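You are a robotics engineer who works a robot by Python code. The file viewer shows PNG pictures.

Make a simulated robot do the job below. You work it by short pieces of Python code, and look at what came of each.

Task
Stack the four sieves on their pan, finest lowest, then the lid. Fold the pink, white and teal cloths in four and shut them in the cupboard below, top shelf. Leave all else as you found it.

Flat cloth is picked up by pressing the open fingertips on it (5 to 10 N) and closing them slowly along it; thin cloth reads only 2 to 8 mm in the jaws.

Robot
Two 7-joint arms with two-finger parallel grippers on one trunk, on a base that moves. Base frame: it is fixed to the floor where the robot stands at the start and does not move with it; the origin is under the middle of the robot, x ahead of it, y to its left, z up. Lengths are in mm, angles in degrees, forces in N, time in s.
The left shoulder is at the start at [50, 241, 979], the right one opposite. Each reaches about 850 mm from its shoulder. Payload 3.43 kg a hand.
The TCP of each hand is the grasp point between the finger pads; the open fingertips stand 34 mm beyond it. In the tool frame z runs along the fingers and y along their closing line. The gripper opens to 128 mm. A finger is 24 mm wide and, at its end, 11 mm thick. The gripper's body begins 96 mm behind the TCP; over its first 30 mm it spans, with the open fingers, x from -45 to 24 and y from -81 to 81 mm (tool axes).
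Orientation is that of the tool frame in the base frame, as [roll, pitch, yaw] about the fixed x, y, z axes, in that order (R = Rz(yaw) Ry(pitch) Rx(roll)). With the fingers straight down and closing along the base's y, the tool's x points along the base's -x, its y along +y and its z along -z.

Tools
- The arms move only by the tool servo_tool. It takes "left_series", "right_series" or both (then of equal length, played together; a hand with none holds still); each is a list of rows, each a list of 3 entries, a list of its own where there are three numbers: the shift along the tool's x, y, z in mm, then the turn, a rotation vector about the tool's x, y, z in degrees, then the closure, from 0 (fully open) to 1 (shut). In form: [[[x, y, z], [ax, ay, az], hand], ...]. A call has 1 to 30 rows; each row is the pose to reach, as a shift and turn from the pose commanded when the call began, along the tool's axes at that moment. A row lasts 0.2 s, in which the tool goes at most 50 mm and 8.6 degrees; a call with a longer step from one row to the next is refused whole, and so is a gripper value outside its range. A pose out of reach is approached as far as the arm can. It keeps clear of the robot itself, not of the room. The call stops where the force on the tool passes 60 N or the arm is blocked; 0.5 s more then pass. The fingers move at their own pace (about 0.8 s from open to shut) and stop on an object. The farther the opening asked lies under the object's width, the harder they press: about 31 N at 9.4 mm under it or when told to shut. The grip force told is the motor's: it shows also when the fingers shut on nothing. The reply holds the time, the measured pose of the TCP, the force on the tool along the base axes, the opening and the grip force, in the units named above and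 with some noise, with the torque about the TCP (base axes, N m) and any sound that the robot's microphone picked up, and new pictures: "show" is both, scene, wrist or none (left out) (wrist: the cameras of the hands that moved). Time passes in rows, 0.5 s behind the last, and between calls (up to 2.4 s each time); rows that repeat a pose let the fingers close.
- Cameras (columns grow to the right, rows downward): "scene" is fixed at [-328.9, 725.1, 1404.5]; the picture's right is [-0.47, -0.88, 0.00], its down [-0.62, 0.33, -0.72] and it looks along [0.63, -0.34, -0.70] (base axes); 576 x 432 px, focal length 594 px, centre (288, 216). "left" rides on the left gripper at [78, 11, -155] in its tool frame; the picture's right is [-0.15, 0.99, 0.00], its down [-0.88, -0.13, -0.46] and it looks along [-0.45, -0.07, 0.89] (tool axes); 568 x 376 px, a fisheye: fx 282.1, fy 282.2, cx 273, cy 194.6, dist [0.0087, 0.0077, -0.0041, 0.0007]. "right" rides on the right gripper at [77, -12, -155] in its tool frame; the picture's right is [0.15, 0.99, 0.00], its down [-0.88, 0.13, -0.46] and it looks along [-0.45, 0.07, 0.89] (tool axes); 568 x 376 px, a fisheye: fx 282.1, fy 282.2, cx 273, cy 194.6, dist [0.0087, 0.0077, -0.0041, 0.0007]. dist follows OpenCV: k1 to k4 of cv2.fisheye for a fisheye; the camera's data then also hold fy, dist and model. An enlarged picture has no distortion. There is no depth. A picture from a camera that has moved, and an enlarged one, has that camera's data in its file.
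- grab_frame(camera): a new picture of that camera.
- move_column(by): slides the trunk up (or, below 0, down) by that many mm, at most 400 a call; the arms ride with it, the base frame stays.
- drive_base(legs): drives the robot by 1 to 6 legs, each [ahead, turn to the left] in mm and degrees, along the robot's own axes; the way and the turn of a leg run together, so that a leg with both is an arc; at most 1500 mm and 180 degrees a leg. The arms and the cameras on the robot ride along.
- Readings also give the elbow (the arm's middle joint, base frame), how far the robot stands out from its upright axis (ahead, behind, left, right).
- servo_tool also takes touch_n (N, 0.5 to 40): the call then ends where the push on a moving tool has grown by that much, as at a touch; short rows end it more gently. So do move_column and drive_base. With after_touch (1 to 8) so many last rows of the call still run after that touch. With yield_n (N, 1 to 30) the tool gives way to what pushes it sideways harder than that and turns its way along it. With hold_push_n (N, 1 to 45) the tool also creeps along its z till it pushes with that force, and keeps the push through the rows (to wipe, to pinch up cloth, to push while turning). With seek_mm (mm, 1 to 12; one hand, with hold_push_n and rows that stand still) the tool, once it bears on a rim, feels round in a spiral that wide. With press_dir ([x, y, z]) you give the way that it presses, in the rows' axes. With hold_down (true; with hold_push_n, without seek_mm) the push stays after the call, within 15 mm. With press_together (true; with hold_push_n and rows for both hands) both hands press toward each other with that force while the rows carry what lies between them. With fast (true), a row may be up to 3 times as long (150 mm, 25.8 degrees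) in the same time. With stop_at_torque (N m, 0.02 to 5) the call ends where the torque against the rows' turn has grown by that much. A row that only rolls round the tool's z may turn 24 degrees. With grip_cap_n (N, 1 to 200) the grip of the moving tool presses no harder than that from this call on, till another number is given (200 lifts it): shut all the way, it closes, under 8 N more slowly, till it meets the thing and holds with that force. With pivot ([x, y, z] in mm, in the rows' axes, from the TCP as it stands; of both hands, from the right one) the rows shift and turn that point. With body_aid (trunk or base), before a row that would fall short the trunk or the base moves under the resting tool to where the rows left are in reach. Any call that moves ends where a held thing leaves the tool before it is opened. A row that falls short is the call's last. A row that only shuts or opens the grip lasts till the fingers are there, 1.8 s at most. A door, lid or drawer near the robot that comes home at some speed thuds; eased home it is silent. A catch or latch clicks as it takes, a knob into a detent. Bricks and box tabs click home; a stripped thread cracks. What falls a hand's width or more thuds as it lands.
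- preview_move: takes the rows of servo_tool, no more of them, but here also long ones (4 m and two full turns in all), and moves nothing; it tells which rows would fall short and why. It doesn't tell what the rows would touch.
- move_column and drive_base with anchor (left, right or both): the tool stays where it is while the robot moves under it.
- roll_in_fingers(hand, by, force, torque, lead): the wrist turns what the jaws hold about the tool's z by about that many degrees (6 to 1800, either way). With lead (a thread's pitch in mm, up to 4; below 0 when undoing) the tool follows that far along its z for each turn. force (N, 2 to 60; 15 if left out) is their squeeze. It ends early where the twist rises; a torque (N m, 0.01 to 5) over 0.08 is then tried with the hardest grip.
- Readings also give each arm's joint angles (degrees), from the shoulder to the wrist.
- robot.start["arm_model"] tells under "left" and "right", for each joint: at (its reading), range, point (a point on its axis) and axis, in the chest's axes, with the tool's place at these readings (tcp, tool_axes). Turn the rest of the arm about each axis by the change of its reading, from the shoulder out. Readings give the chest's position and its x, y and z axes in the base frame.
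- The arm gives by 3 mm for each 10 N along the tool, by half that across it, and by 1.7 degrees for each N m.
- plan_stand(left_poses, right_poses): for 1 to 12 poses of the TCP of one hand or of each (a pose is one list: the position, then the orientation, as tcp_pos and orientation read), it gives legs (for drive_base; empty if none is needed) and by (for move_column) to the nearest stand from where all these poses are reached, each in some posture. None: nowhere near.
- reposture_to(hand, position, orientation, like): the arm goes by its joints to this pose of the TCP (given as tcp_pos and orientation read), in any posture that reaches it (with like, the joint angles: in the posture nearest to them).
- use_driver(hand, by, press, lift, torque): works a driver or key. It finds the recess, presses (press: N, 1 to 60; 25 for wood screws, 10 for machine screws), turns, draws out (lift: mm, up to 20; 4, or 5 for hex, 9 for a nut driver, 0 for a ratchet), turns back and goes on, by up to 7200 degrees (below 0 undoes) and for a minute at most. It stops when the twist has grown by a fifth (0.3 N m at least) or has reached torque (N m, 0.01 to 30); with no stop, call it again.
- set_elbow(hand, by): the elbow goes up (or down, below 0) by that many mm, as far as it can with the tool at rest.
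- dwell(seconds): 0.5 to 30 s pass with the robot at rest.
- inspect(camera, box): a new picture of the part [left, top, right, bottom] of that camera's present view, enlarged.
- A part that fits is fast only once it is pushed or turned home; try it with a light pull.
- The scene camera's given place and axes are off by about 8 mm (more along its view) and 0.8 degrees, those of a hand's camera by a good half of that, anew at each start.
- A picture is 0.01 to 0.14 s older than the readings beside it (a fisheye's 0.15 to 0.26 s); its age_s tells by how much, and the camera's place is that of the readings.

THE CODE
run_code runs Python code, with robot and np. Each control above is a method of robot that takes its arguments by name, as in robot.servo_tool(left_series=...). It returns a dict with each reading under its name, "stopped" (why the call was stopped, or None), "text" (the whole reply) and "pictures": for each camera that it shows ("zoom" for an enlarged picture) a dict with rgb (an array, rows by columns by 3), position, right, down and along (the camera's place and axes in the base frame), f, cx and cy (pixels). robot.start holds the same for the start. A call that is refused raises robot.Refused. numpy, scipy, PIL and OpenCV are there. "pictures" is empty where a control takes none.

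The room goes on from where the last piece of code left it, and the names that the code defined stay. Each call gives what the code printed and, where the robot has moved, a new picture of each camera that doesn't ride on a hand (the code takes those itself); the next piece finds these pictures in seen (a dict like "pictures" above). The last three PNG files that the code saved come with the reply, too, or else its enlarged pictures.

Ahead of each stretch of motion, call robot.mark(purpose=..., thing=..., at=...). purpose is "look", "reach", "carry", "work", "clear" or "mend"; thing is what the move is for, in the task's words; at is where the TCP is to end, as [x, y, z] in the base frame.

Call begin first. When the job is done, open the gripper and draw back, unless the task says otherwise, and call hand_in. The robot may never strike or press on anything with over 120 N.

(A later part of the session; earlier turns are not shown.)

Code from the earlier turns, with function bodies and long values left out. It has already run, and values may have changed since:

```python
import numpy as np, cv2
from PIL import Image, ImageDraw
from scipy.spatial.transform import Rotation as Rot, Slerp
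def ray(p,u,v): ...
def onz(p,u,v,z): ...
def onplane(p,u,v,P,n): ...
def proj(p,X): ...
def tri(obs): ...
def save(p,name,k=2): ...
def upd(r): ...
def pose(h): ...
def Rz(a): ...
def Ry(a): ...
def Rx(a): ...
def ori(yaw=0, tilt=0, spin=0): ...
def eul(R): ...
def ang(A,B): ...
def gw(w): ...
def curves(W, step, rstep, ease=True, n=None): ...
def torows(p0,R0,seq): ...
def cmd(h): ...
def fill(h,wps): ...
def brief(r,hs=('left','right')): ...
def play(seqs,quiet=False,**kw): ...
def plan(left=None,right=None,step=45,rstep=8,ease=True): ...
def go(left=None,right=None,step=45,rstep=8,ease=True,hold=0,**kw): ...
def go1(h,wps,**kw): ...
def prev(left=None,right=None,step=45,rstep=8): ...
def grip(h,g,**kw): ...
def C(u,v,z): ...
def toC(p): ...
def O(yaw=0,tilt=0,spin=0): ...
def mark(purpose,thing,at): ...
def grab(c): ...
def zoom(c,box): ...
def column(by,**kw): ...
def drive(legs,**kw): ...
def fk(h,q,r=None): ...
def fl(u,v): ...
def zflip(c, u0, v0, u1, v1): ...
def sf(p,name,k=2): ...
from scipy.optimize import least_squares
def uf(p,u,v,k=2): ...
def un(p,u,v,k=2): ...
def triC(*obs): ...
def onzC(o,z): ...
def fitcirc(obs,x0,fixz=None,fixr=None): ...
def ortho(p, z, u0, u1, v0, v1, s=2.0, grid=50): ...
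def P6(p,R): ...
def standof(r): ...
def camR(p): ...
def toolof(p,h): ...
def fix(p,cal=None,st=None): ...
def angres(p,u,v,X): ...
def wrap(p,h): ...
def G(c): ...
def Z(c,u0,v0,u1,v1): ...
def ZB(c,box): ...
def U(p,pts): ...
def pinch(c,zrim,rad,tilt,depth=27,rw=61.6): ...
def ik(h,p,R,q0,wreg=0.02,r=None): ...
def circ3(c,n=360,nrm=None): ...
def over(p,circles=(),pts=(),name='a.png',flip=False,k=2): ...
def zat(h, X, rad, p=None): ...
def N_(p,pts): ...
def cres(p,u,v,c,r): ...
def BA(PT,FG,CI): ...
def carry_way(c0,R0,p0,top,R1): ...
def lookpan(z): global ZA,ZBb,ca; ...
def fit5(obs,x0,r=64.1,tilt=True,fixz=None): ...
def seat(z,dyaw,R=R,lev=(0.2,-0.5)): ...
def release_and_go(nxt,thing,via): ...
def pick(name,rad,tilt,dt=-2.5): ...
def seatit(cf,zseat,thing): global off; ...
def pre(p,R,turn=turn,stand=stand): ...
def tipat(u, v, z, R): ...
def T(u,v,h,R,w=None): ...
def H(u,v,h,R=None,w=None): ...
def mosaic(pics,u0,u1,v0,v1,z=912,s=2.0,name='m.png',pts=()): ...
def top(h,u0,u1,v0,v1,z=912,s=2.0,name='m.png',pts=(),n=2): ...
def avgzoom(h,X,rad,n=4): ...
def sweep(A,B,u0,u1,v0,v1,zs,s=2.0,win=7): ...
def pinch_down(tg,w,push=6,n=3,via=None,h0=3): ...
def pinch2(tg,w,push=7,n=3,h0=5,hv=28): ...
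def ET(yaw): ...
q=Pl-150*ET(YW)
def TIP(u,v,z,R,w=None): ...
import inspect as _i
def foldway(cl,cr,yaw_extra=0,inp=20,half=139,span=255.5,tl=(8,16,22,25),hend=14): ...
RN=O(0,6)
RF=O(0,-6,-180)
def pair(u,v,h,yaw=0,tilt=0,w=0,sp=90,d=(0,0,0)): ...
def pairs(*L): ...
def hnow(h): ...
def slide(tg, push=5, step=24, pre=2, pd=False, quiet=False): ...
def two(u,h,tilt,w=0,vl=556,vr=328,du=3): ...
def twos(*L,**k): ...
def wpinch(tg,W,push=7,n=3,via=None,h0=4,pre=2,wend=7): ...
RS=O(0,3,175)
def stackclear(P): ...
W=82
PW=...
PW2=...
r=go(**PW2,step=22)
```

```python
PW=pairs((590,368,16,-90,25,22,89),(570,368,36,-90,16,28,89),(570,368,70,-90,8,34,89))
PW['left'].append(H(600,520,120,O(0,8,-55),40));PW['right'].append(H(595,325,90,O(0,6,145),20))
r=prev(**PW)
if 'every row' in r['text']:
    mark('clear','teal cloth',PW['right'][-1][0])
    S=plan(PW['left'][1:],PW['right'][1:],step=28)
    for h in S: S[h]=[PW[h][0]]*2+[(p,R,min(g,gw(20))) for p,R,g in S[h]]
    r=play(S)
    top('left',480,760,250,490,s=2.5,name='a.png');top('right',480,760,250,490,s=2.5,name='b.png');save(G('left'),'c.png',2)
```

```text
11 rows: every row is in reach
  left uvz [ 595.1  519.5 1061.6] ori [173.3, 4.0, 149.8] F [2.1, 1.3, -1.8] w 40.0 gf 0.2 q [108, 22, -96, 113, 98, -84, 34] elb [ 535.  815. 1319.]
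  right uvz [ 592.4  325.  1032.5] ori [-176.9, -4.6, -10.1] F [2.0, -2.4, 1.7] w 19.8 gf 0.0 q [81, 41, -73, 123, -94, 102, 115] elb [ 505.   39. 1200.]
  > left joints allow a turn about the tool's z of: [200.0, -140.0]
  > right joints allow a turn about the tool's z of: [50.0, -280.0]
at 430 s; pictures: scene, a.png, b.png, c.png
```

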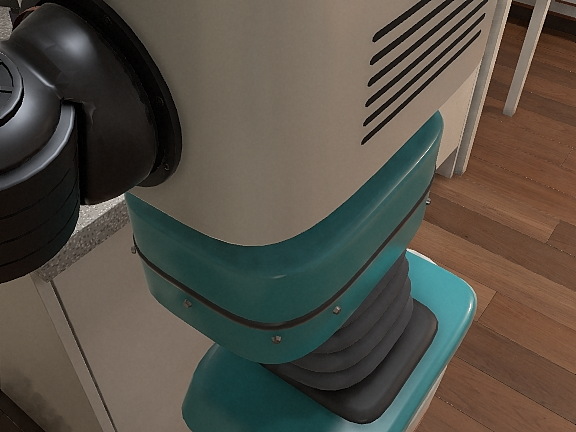

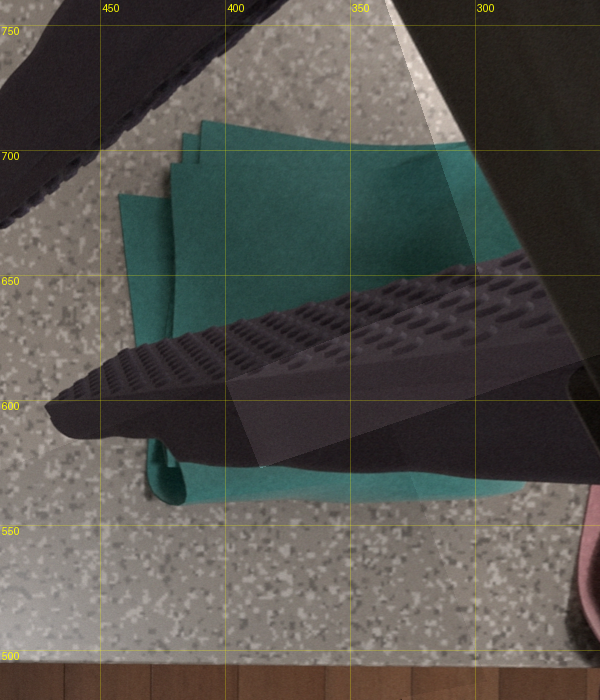

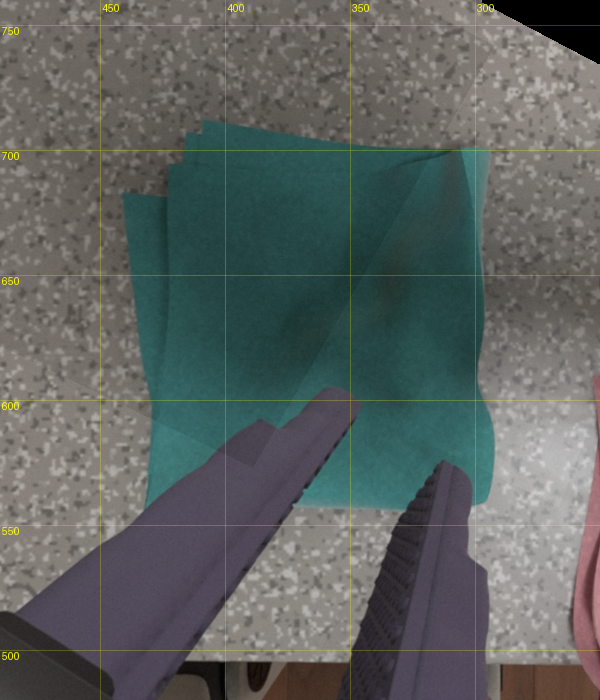

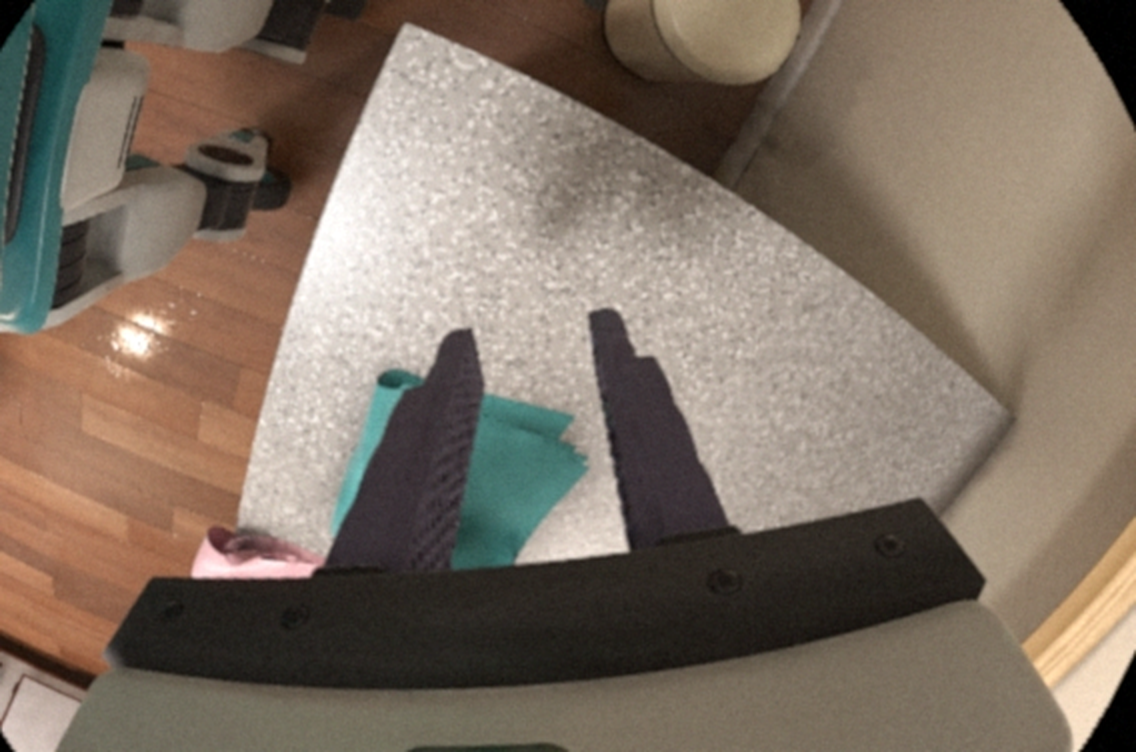

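```python
Wr=[H(616,355,45,O(0,4,165),0),H(620,362,22,RS,0),H(620,362,6,RS,0)]
r2=prev(right=Wr+[H(518,364,4,RS,0)])
if 'every row' in r2['text']:
    mark('reach','teal cloth',Wr[-1][0])
    r=go(right=Wr,step=36,quiet=True)
    mark('carry','teal cloth',H(518,364,4,RS,0)[0])
    r=slide({'right':[(518,364,RS)]},pre=4)
    save(G('right'),'b.png',2);top('right',430,660,220,480,s=2.5,name='a.png');save(G('left'),'c.png',2)
print(robot.start['text'])
```

```text
8 rows: every row is in reach
  right uvz [516.6 363.9 946.6] ori [-179.7, -3.0, 20.0] F [5.5, -0.8, 7.7] w 0.0 gf 21.2 q [71, 36, -82, 132, -106, 97, 99] elb [ 512.   65. 1149.]
  > right joints allow a turn about the tool's z of: [80.0, -270.0]
time: 0.0
left_tcp_pos: [278.6, 425.1, 644.7]
left_orientation: [180.0, 0.1, 179.9]
left_wrist_force: [0.0, 0.0, 0.0]
left_moment: [0.0, 0.0, 0.0]
left_gripper_width: 128.0
left_finger_force: 0.1
left_joint angles: [7.4, 104.5, -38.2, 126.8, 83.2, -57.0, 32.9]
left_elbow: [57.0, 544.0, 1046.0]
right_tcp_pos: [492.2, 6.3, 680.5]
right_orientation: [180.0, 0.0, 179.9]
right_wrist_force: [0.0, 0.0, 0.0]
right_moment: [0.0, 0.0, 0.0]
right_gripper_width: 128.0
right_finger_force: 0.0
right_joint angles: [82.6, 7.5, -90.9, 74.2, -96.6, 86.3, -112.8]
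right_elbow: [357.0, -262.0, 938.0]
trunk travel left (down, up): [-150.0, 251.0]
robot x, y, heading: [4.5, -1.1, 0.0]
stands out: [540.0, 280.0, 610.0, 320.0]
chest position: [-0.0, 0.0, 978.8]
chest axes: [[1.0, 0.0, 0.0], [0.0, 1.0, 0.0], [0.0, 0.0, 1.0]]
at 435 s; pictures: scene, b.png, a.png, c.png
```

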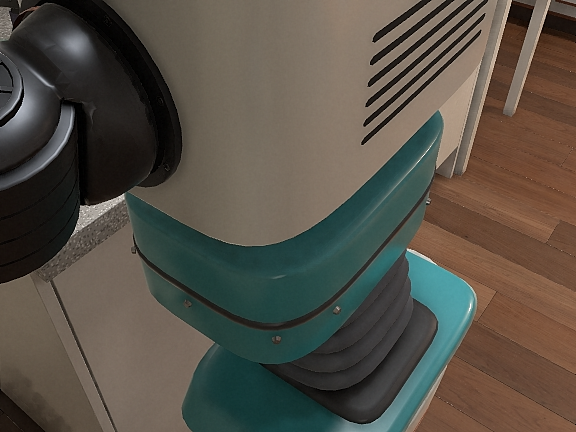

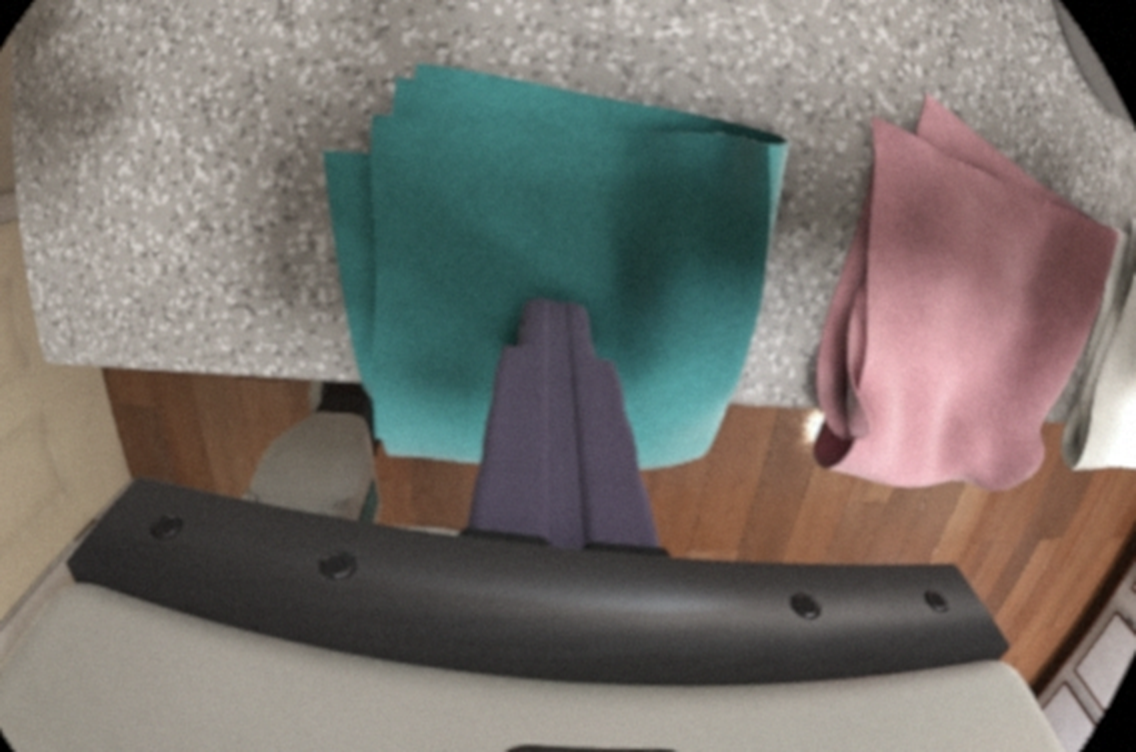

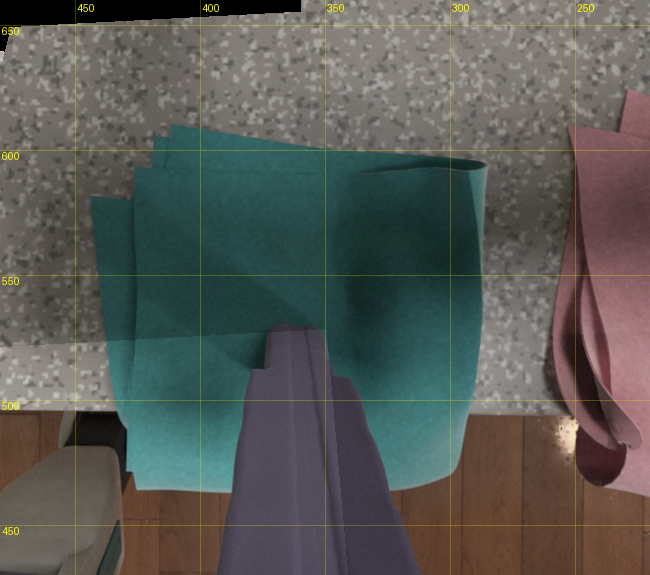

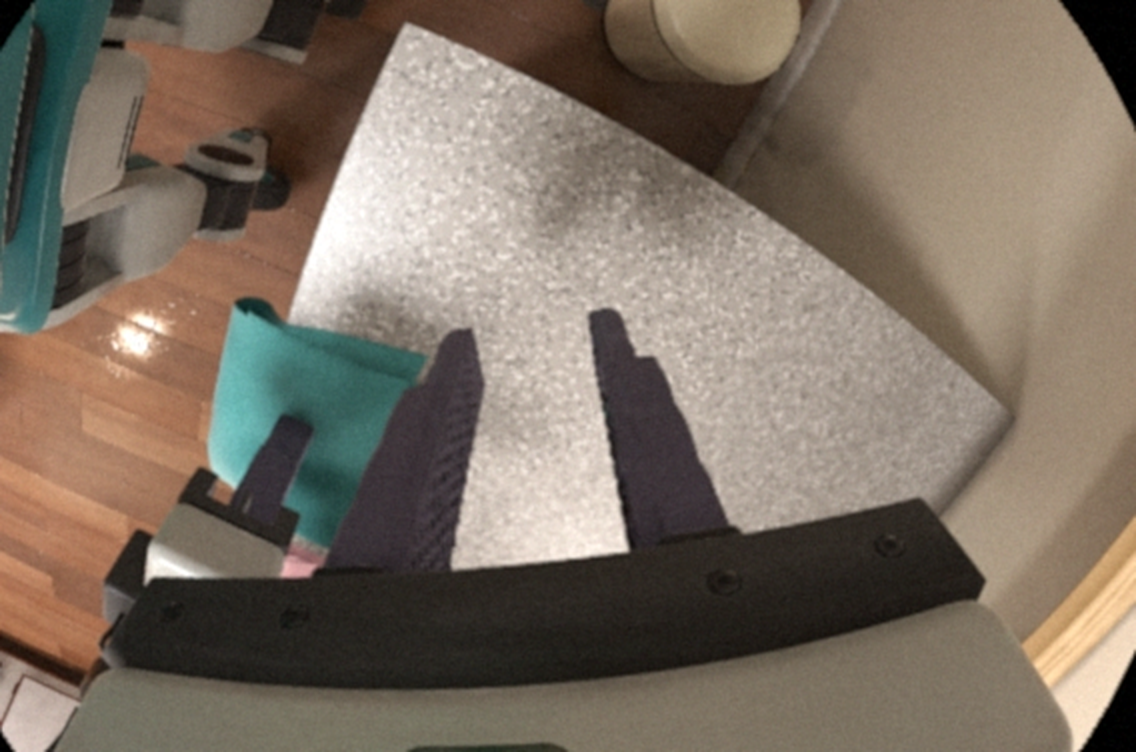

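```python
for k in('scene','left','right'):
    p=robot.start['pictures'][k];print(k,toC(p['position']))
def grid(p,name,k=2,z=0,us=range(-800,801,200),vs=range(-800,1401,200)):
    im=Image.fromarray(p['rgb']).resize((p['rgb'].shape[1]*k,p['rgb'].shape[0]*k));d=ImageDraw.Draw(im)
    for u in us:
        for v in vs:
            X=C(u,v,z)
            if (X-np.array(p['position']))@np.array(p['along'])>100:
                x,y=proj(p,np.array([X]))[0]*k
                if 0<x<im.size[0] and 0<y<im.size[1]: d.ellipse([x-2,y-2,x+2,y+2],fill='yellow');d.text((x+3,y),f'{u},{v}',fill='yellow')
    im.save(name)
grid(robot.start['pictures']['scene'],'a.png');grid(robot.start['pictures']['left'],'b.png');grid(robot.start['pictures']['right'],'c.png')
```

```text
scene [   8.4  796.2 1404.5]
left [366.5 310.8 800.8]
right [ 373.8 -180.1  836.2]
at 435 s; pictures: a.png, b.png, c.png
```

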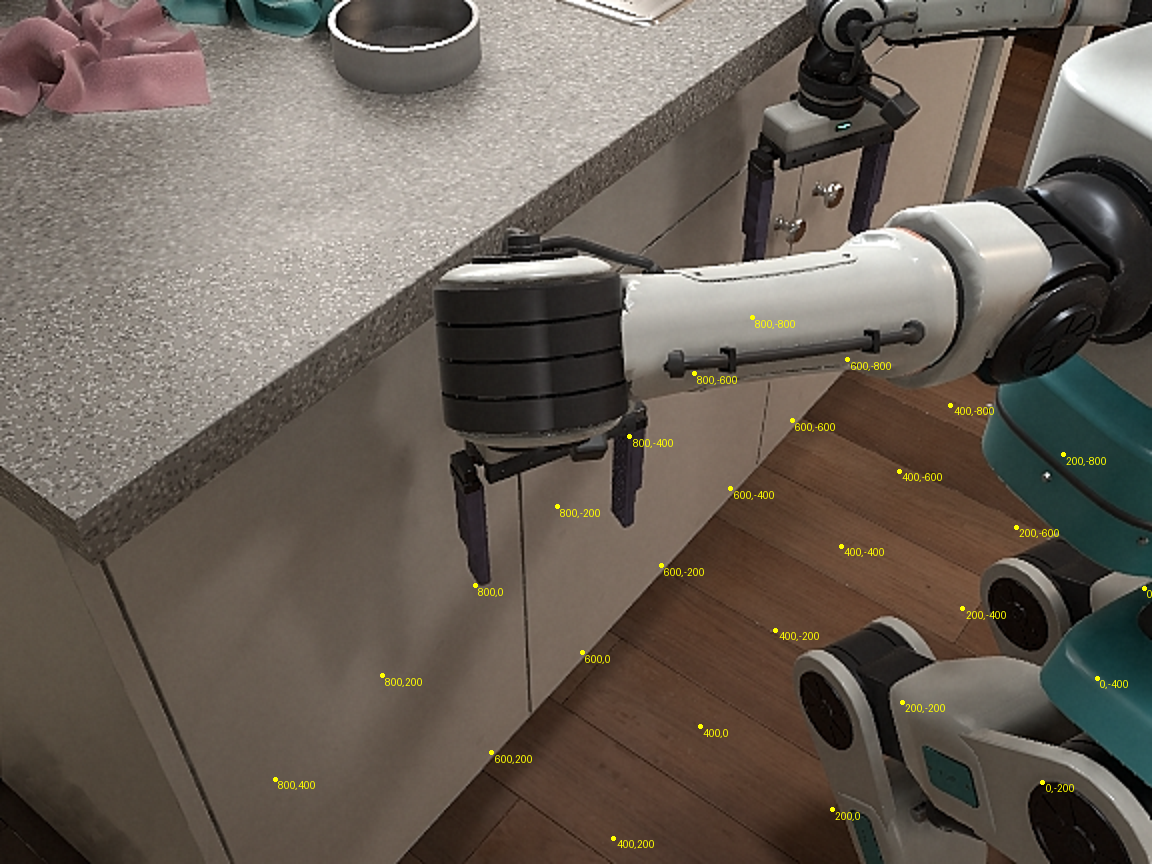

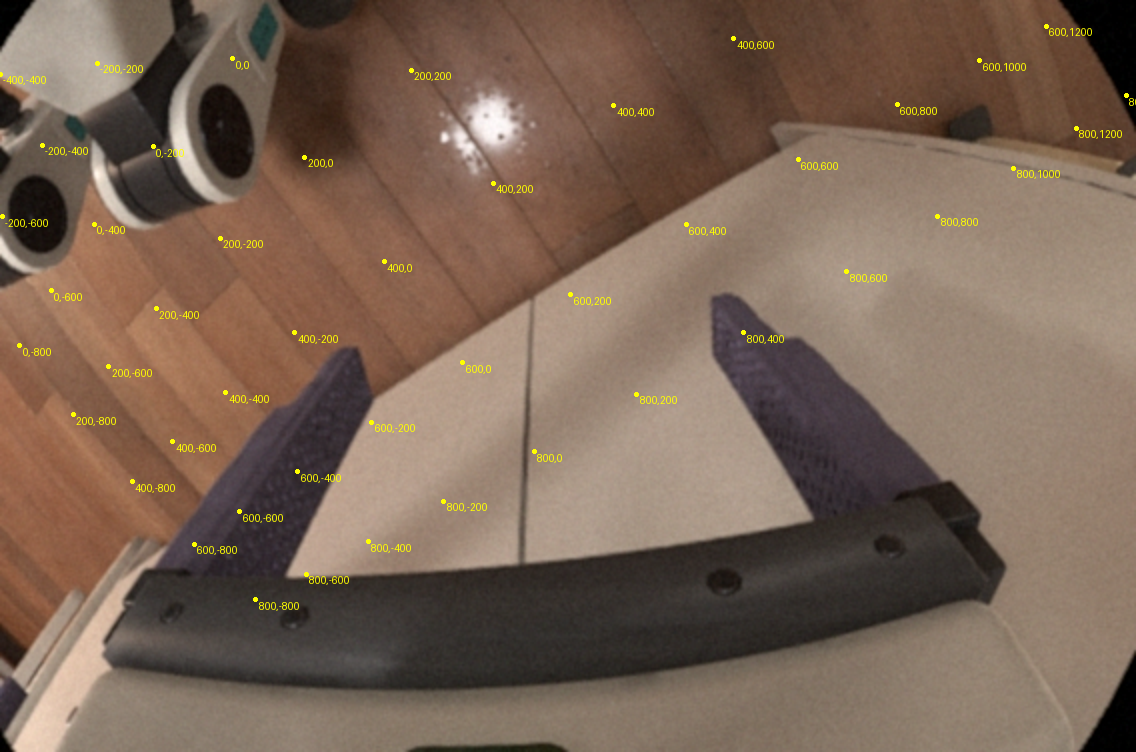

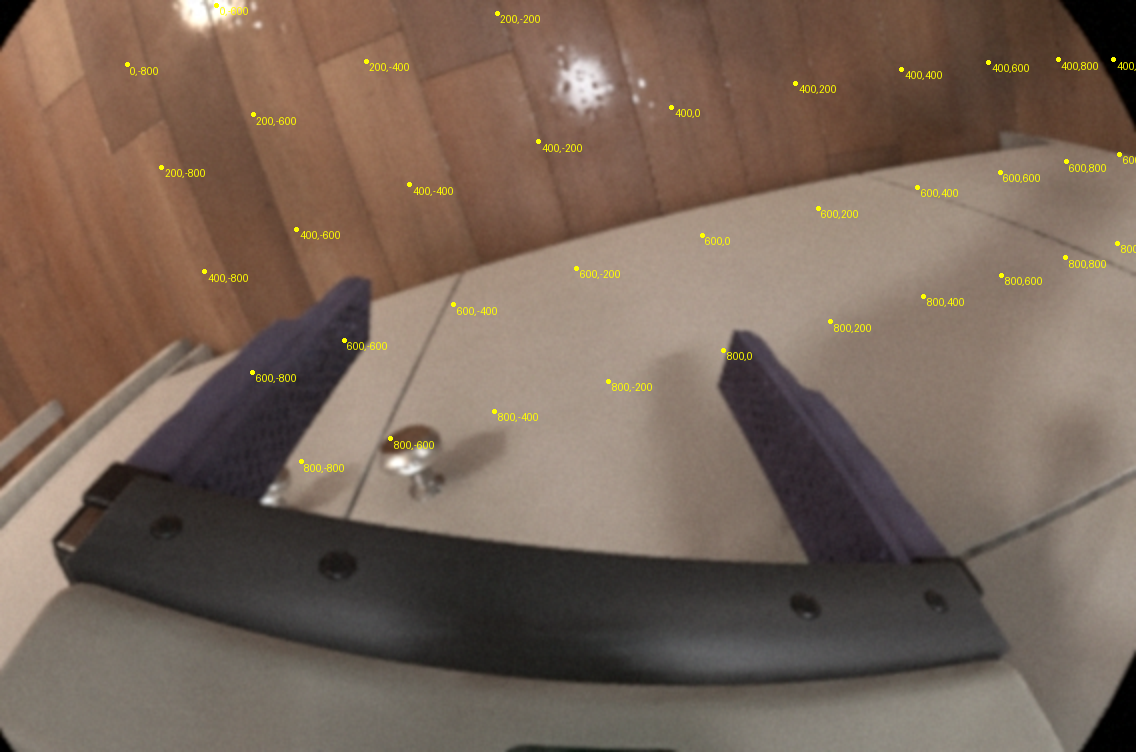

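```python
sc0=robot.start['pictures']['scene'];l0=robot.start['pictures']['left']
X,e=triC(un(sc0,828,708),un(l0,225,130));print('knee base frame',C(*X),e)
def camat(h,uvz,ori_):
    p=dict(G(h));pt,Rt=pose(h);Rn=Rot.from_euler('xyz',ori_,degrees=True).as_matrix();M=Rn@Rt.T
    p['position']=C(*uvz)+M@(np.array(p['position'])-pt)
    for k in('right','down','along'): p[k]=M@np.array(p[k])
    return p
pr_=camat('right',[673.5,321.9,951.2],[-153.3,-2.8,113.4])
for px in[(270,312),(280,487),(90,248)]: print('table',onzC(un(pr_,*px),0))
pl_=camat('left',[479.1,558.3,1065.4],[163.4,-3.3,-65.9])
for px in[(768,350),(765,460),(880,350)]: print('stool',onzC(un(pl_,*px),0))
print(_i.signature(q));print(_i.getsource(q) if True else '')
```

```text
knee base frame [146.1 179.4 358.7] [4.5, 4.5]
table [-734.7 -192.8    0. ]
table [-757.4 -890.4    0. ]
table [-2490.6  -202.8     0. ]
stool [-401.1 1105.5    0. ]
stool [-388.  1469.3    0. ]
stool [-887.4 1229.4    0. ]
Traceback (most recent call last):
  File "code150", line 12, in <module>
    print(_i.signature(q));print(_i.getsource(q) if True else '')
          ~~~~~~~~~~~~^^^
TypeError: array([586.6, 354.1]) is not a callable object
at 435 s; pictures: none, as the robot has not moved
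```

```python
Wr=[H(518,364,40,RS,20),H(530,340,115,O(0,6,178),70)]
mark('clear','teal cloth',Wr[-1][0])
r=go(right=Wr,step=36)
top('right',430,660,90,480,s=2.0,name='a.png')
xy=toC(list(r['robot x, y, heading'][:2])+[0]);hd=r['robot x, y, heading'][2]-25;print(xy,hd)
def sim(x,y,h,legs):
    for a,t in legs:
        for i in range(100):
            h+=t/200;x+=a/100*np.cos(np.radians(h));y+=a/100*np.sin(np.radians(h));h+=t/200
    return np.array([x,y,h])
s_=least_squares(lambda p:sim(xy[0],xy[1],hd,[[p[0],70-hd],[p[1],0],[0,-70]])[:2]-[-70,100],[-250,-250]).x
LEGS=[[round(s_[0]),round(70-hd,1)],[round(s_[1]),0],[0,-70]];print(LEGS)
```

```text
right uvz [ 526.9  340.2 1057.3] ori [-179.9, -5.5, 22.7] F [3.2, -1.9, 1.6] w 69.8 gf 0.0 q [91, 40, -76, 133, -84, 100, 96] elb [ 511.   44. 1238.]
  > right joints allow a turn about the tool's z of: [70.0, -270.0]
[212.5 471.8   0. ] 0.3999999999999986
[[-258, 69.6], [-247, 0], [0, -70]]
at 436 s; pictures: scene, a.png
```

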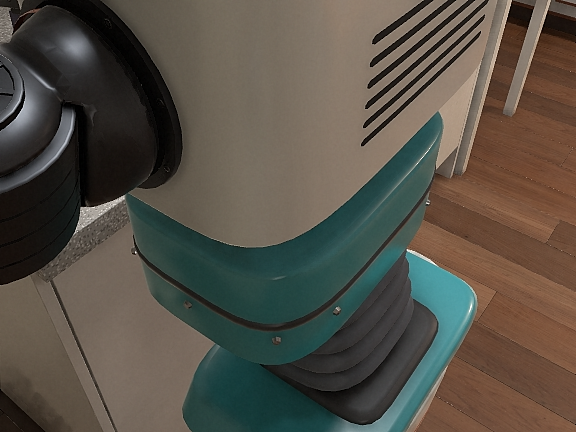

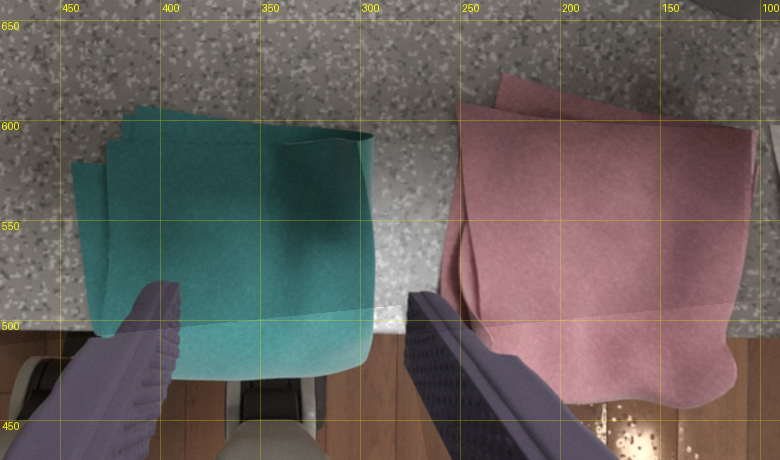

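```python
A=avgzoom('right',(590,420,912),45,n=2);r=upd(robot.dwell(seconds=3));B=avgzoom('right',(590,420,912),45,n=2)
def tealmask(p):
    a=ortho(p,912,560,630,385,455,s=6,grid=0).astype(float);return (a[...,1]-a[...,0])>14
ma,mb=tealmask(A),tealmask(B);print(ma.sum()/36,mb.sum()/36,r['time'])
save(B,'a.png',1)
```

```text
2084.5833333333335 2143.3888888888887 439.0
Traceback (most recent call last):
  File "code152", line 5, in <module>
    save(B,'a.png',1)
    ~~~~^^^^^^^^^^^^^
TypeError: Cannot handle this data type: (1, 1, 3), <f4
at 439 s; pictures: scene, 1032_zoom.png, 1035_zoom.png, 1036_zoom.png
```

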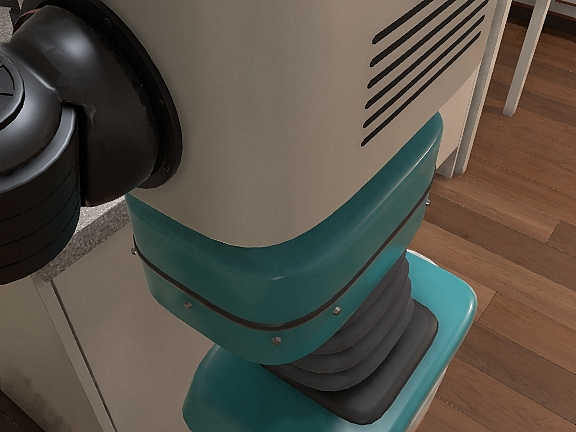

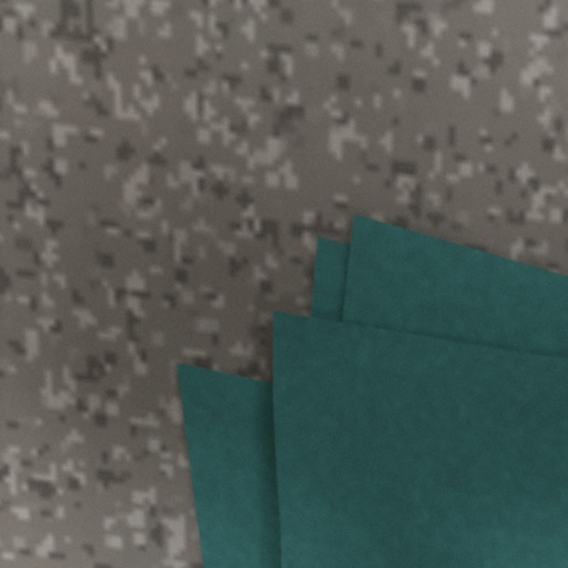

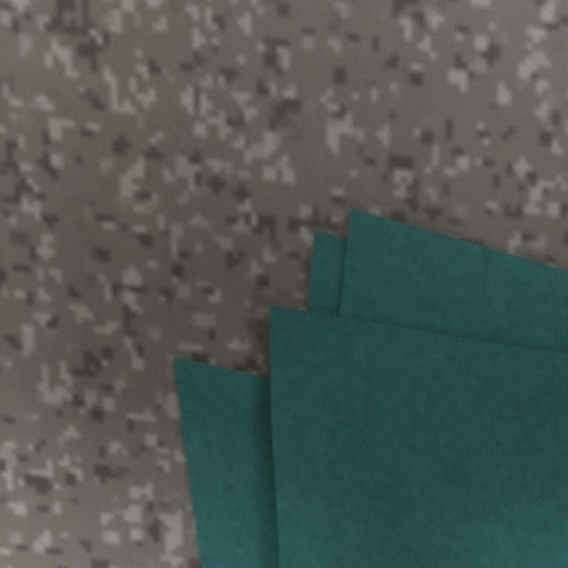

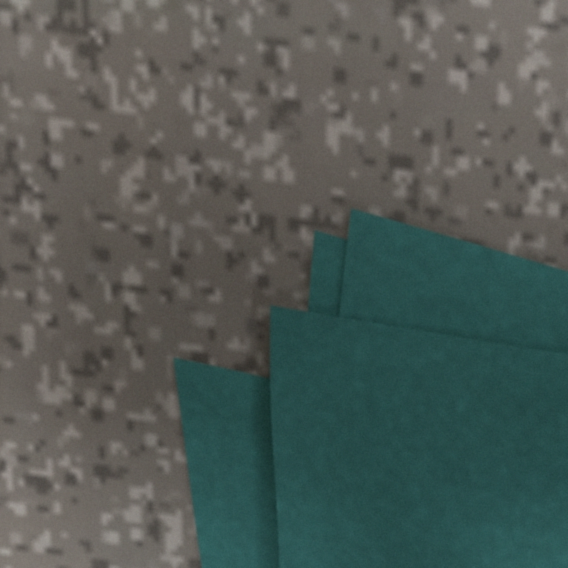

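```python
mark('reach','cupboard',C(505,237,747))
r=drive(LEGS)
save(G('left'),'a.png',2);save(G('right'),'b.png',2)
```

```text
left uvz [ 311.9  138.  1061.8] ori [173.3, 4.0, 148.4] F [2.9, 1.3, -1.2] w 40.0 gf 0.1 q [108, 22, -96, 113, 98, -84, 34] elb [ 260.  436. 1319.]
  right uvz [ 239.8  -39.6 1057.3] ori [-179.9, -5.5, 21.3] F [4.4, -1.5, 2.1] w 69.8 gf 0.1 q [91, 40, -76, 133, -84, 100, 96] elb [ 216. -334. 1238.]
[-110.4, 62.6, 23.8] [-73.6 103.4   0. ] [440.0, 280.0, 400.0, 490.0]
at 447 s; pictures: scene, a.png, b.png
```

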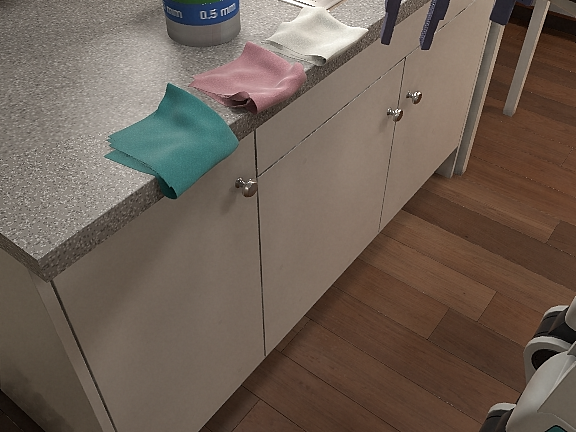

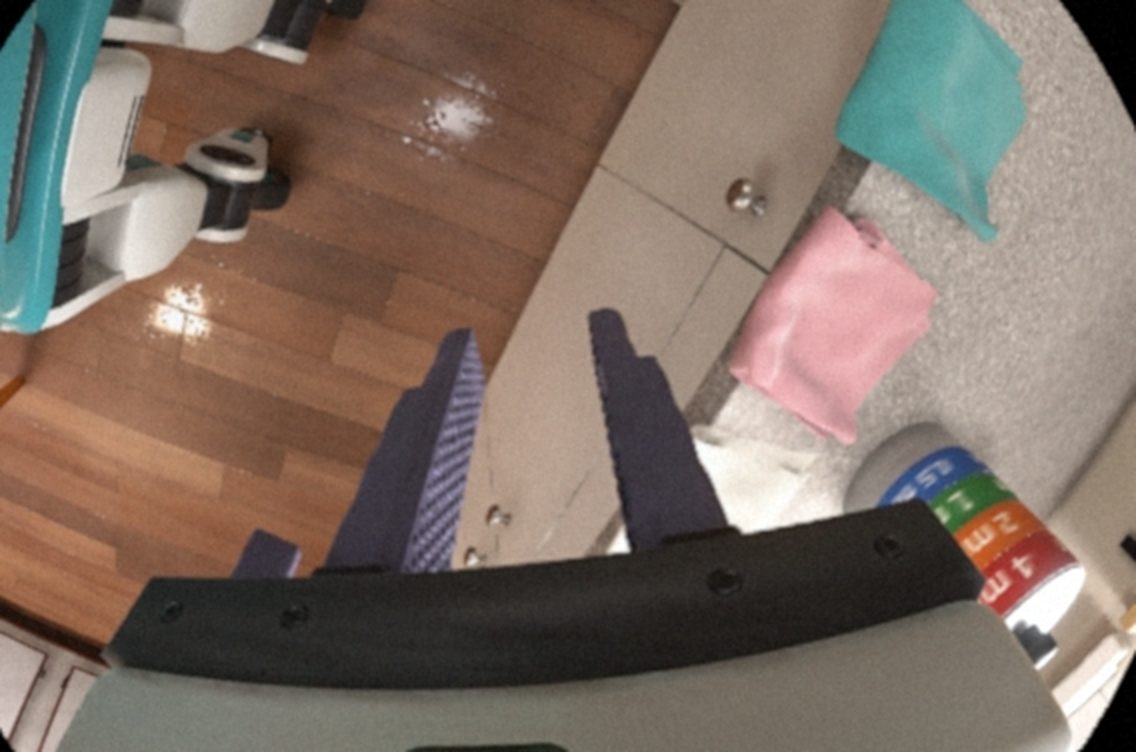

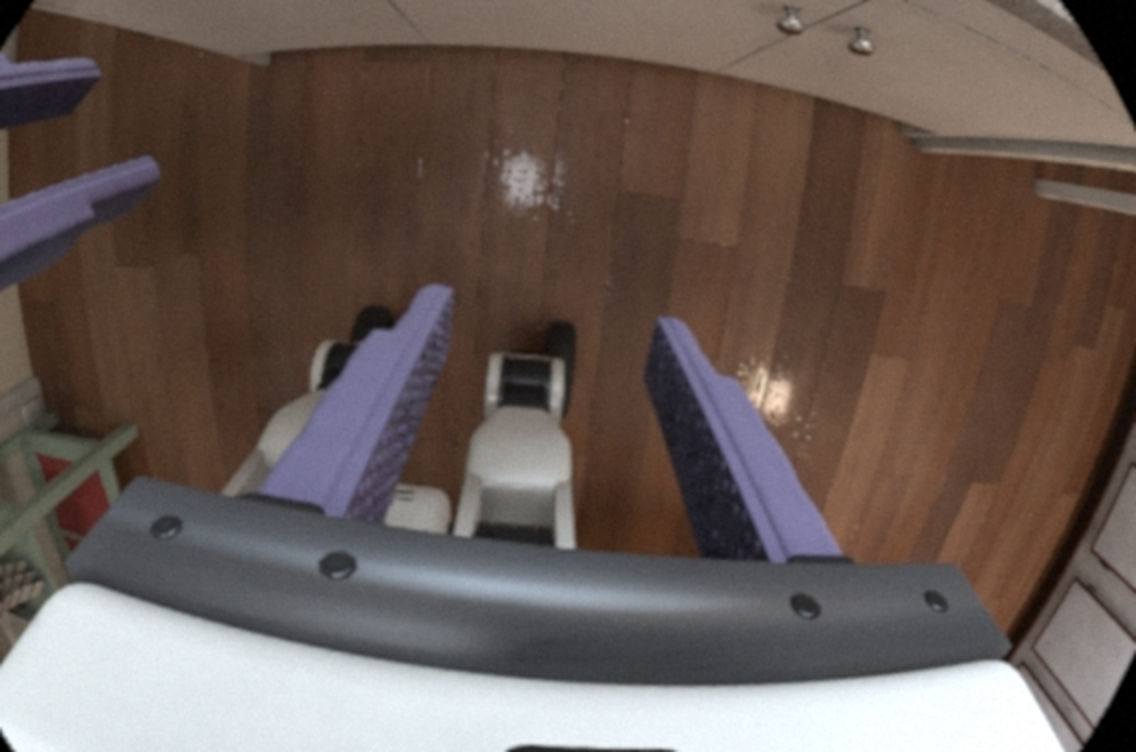

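```python
L8=G('left');R8=G('right');K1=zat('left',(510,237,747),45);CL1=[zat('left',(470,v,905),95) for v in(362,185)]
SK=zoom('scene',[215,160,275,215]);SC=zoom('scene',[90,0,390,215]);S8=grab('scene')
mark('reach','cupboard',C(505,237,747))
r=column(-250)
L9=G('left');K2=zat('left',(510,237,747),45)
save(K1,'a.png',1);save(K2,'b.png',1);save(SC,'c.png',2)
```

```text
left uvz [312.3 138.3 812.4] ori [173.3, 4.1, 148.4] F [2.2, 1.1, -1.6] w 40.0 gf 0.1 q [108, 22, -96, 113, 98, -84, 34] elb [ 260.  436. 1070.]
  right uvz [240.  -39.4 807.9] ori [-179.9, -5.5, 21.3] F [4.2, -2.4, 2.0] w 69.8 gf 0.0 q [91, 40, -76, 133, -84, 100, 96] elb [ 216. -335.  989.]
[-148.0, 253.0]
at 451 s; pictures: scene, a.png, b.png, c.png
```

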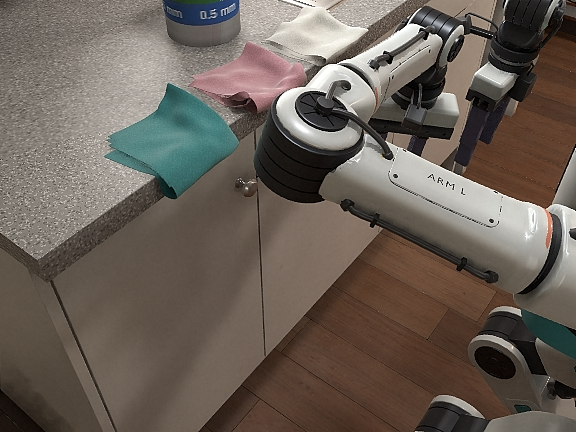

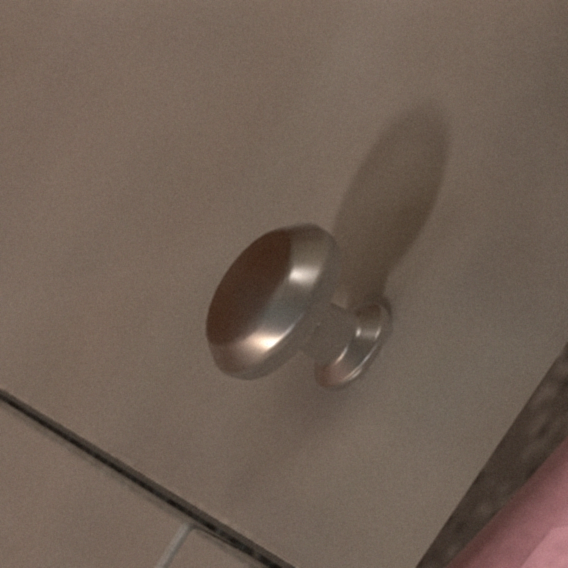

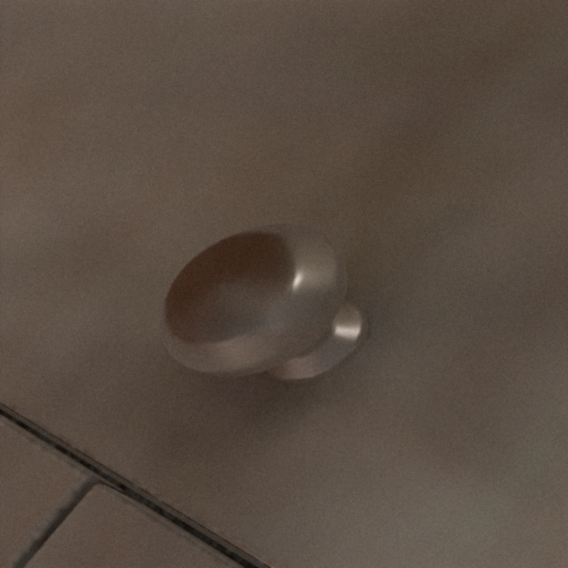

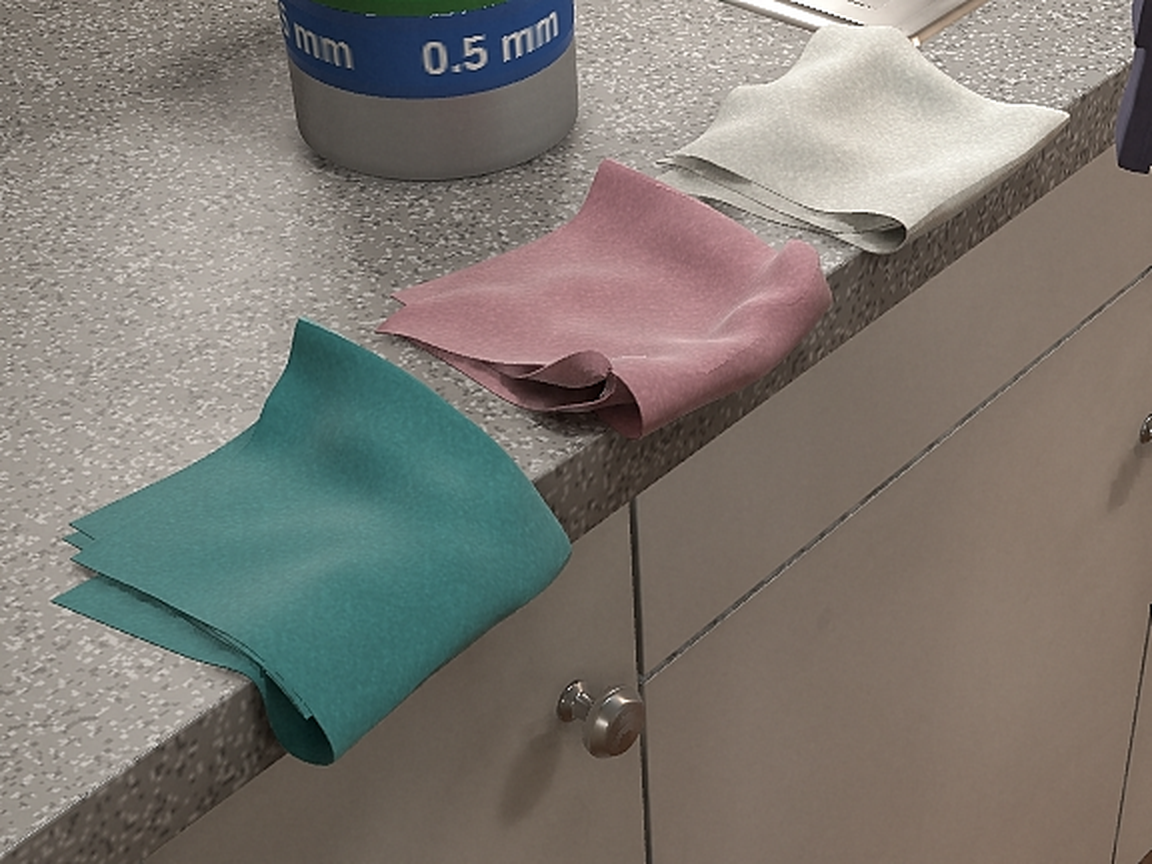

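```python
print('head',triC(un(K1,275,301,1),un(K2,255,300,1)))
print('base',triC(un(K1,355,343,1),un(K2,312,333,1)))
print('gapT',triC(un(K1,192,521,1),un(K2,95,480,1)))
print(toC(K1['position']),toC(K2['position']),K1['f'],K2['f'])
print('scene head',triC(un(K1,275,301,1),un(SC,612,721,2)),triC(un(K2,255,300,1),un(SC,612,721,2)))
save(L9,'a.png',2);save(CL1[0],'b.png',2);save(G('right'),'c.png',2)
```

```text
head (array([509.6, 238.5, 747.9]), [0.8, 0.8])
base (array([534.7, 239.3, 743.8]), [0.8, 0.8])
gapT (array([532.9, 189.2, 726.4]), [0.2, 0.2])
[ 260.5  210.1 1210.8] [260.9 210.6 961.2] 2118.9 1149.1
scene head (array([512.8, 238. , 741.6]), [0.2, 0.2]) (array([511.3, 239.9, 744.9]), [1.1, 1.1])
at 451 s; pictures: a.png, b.png, c.png
```

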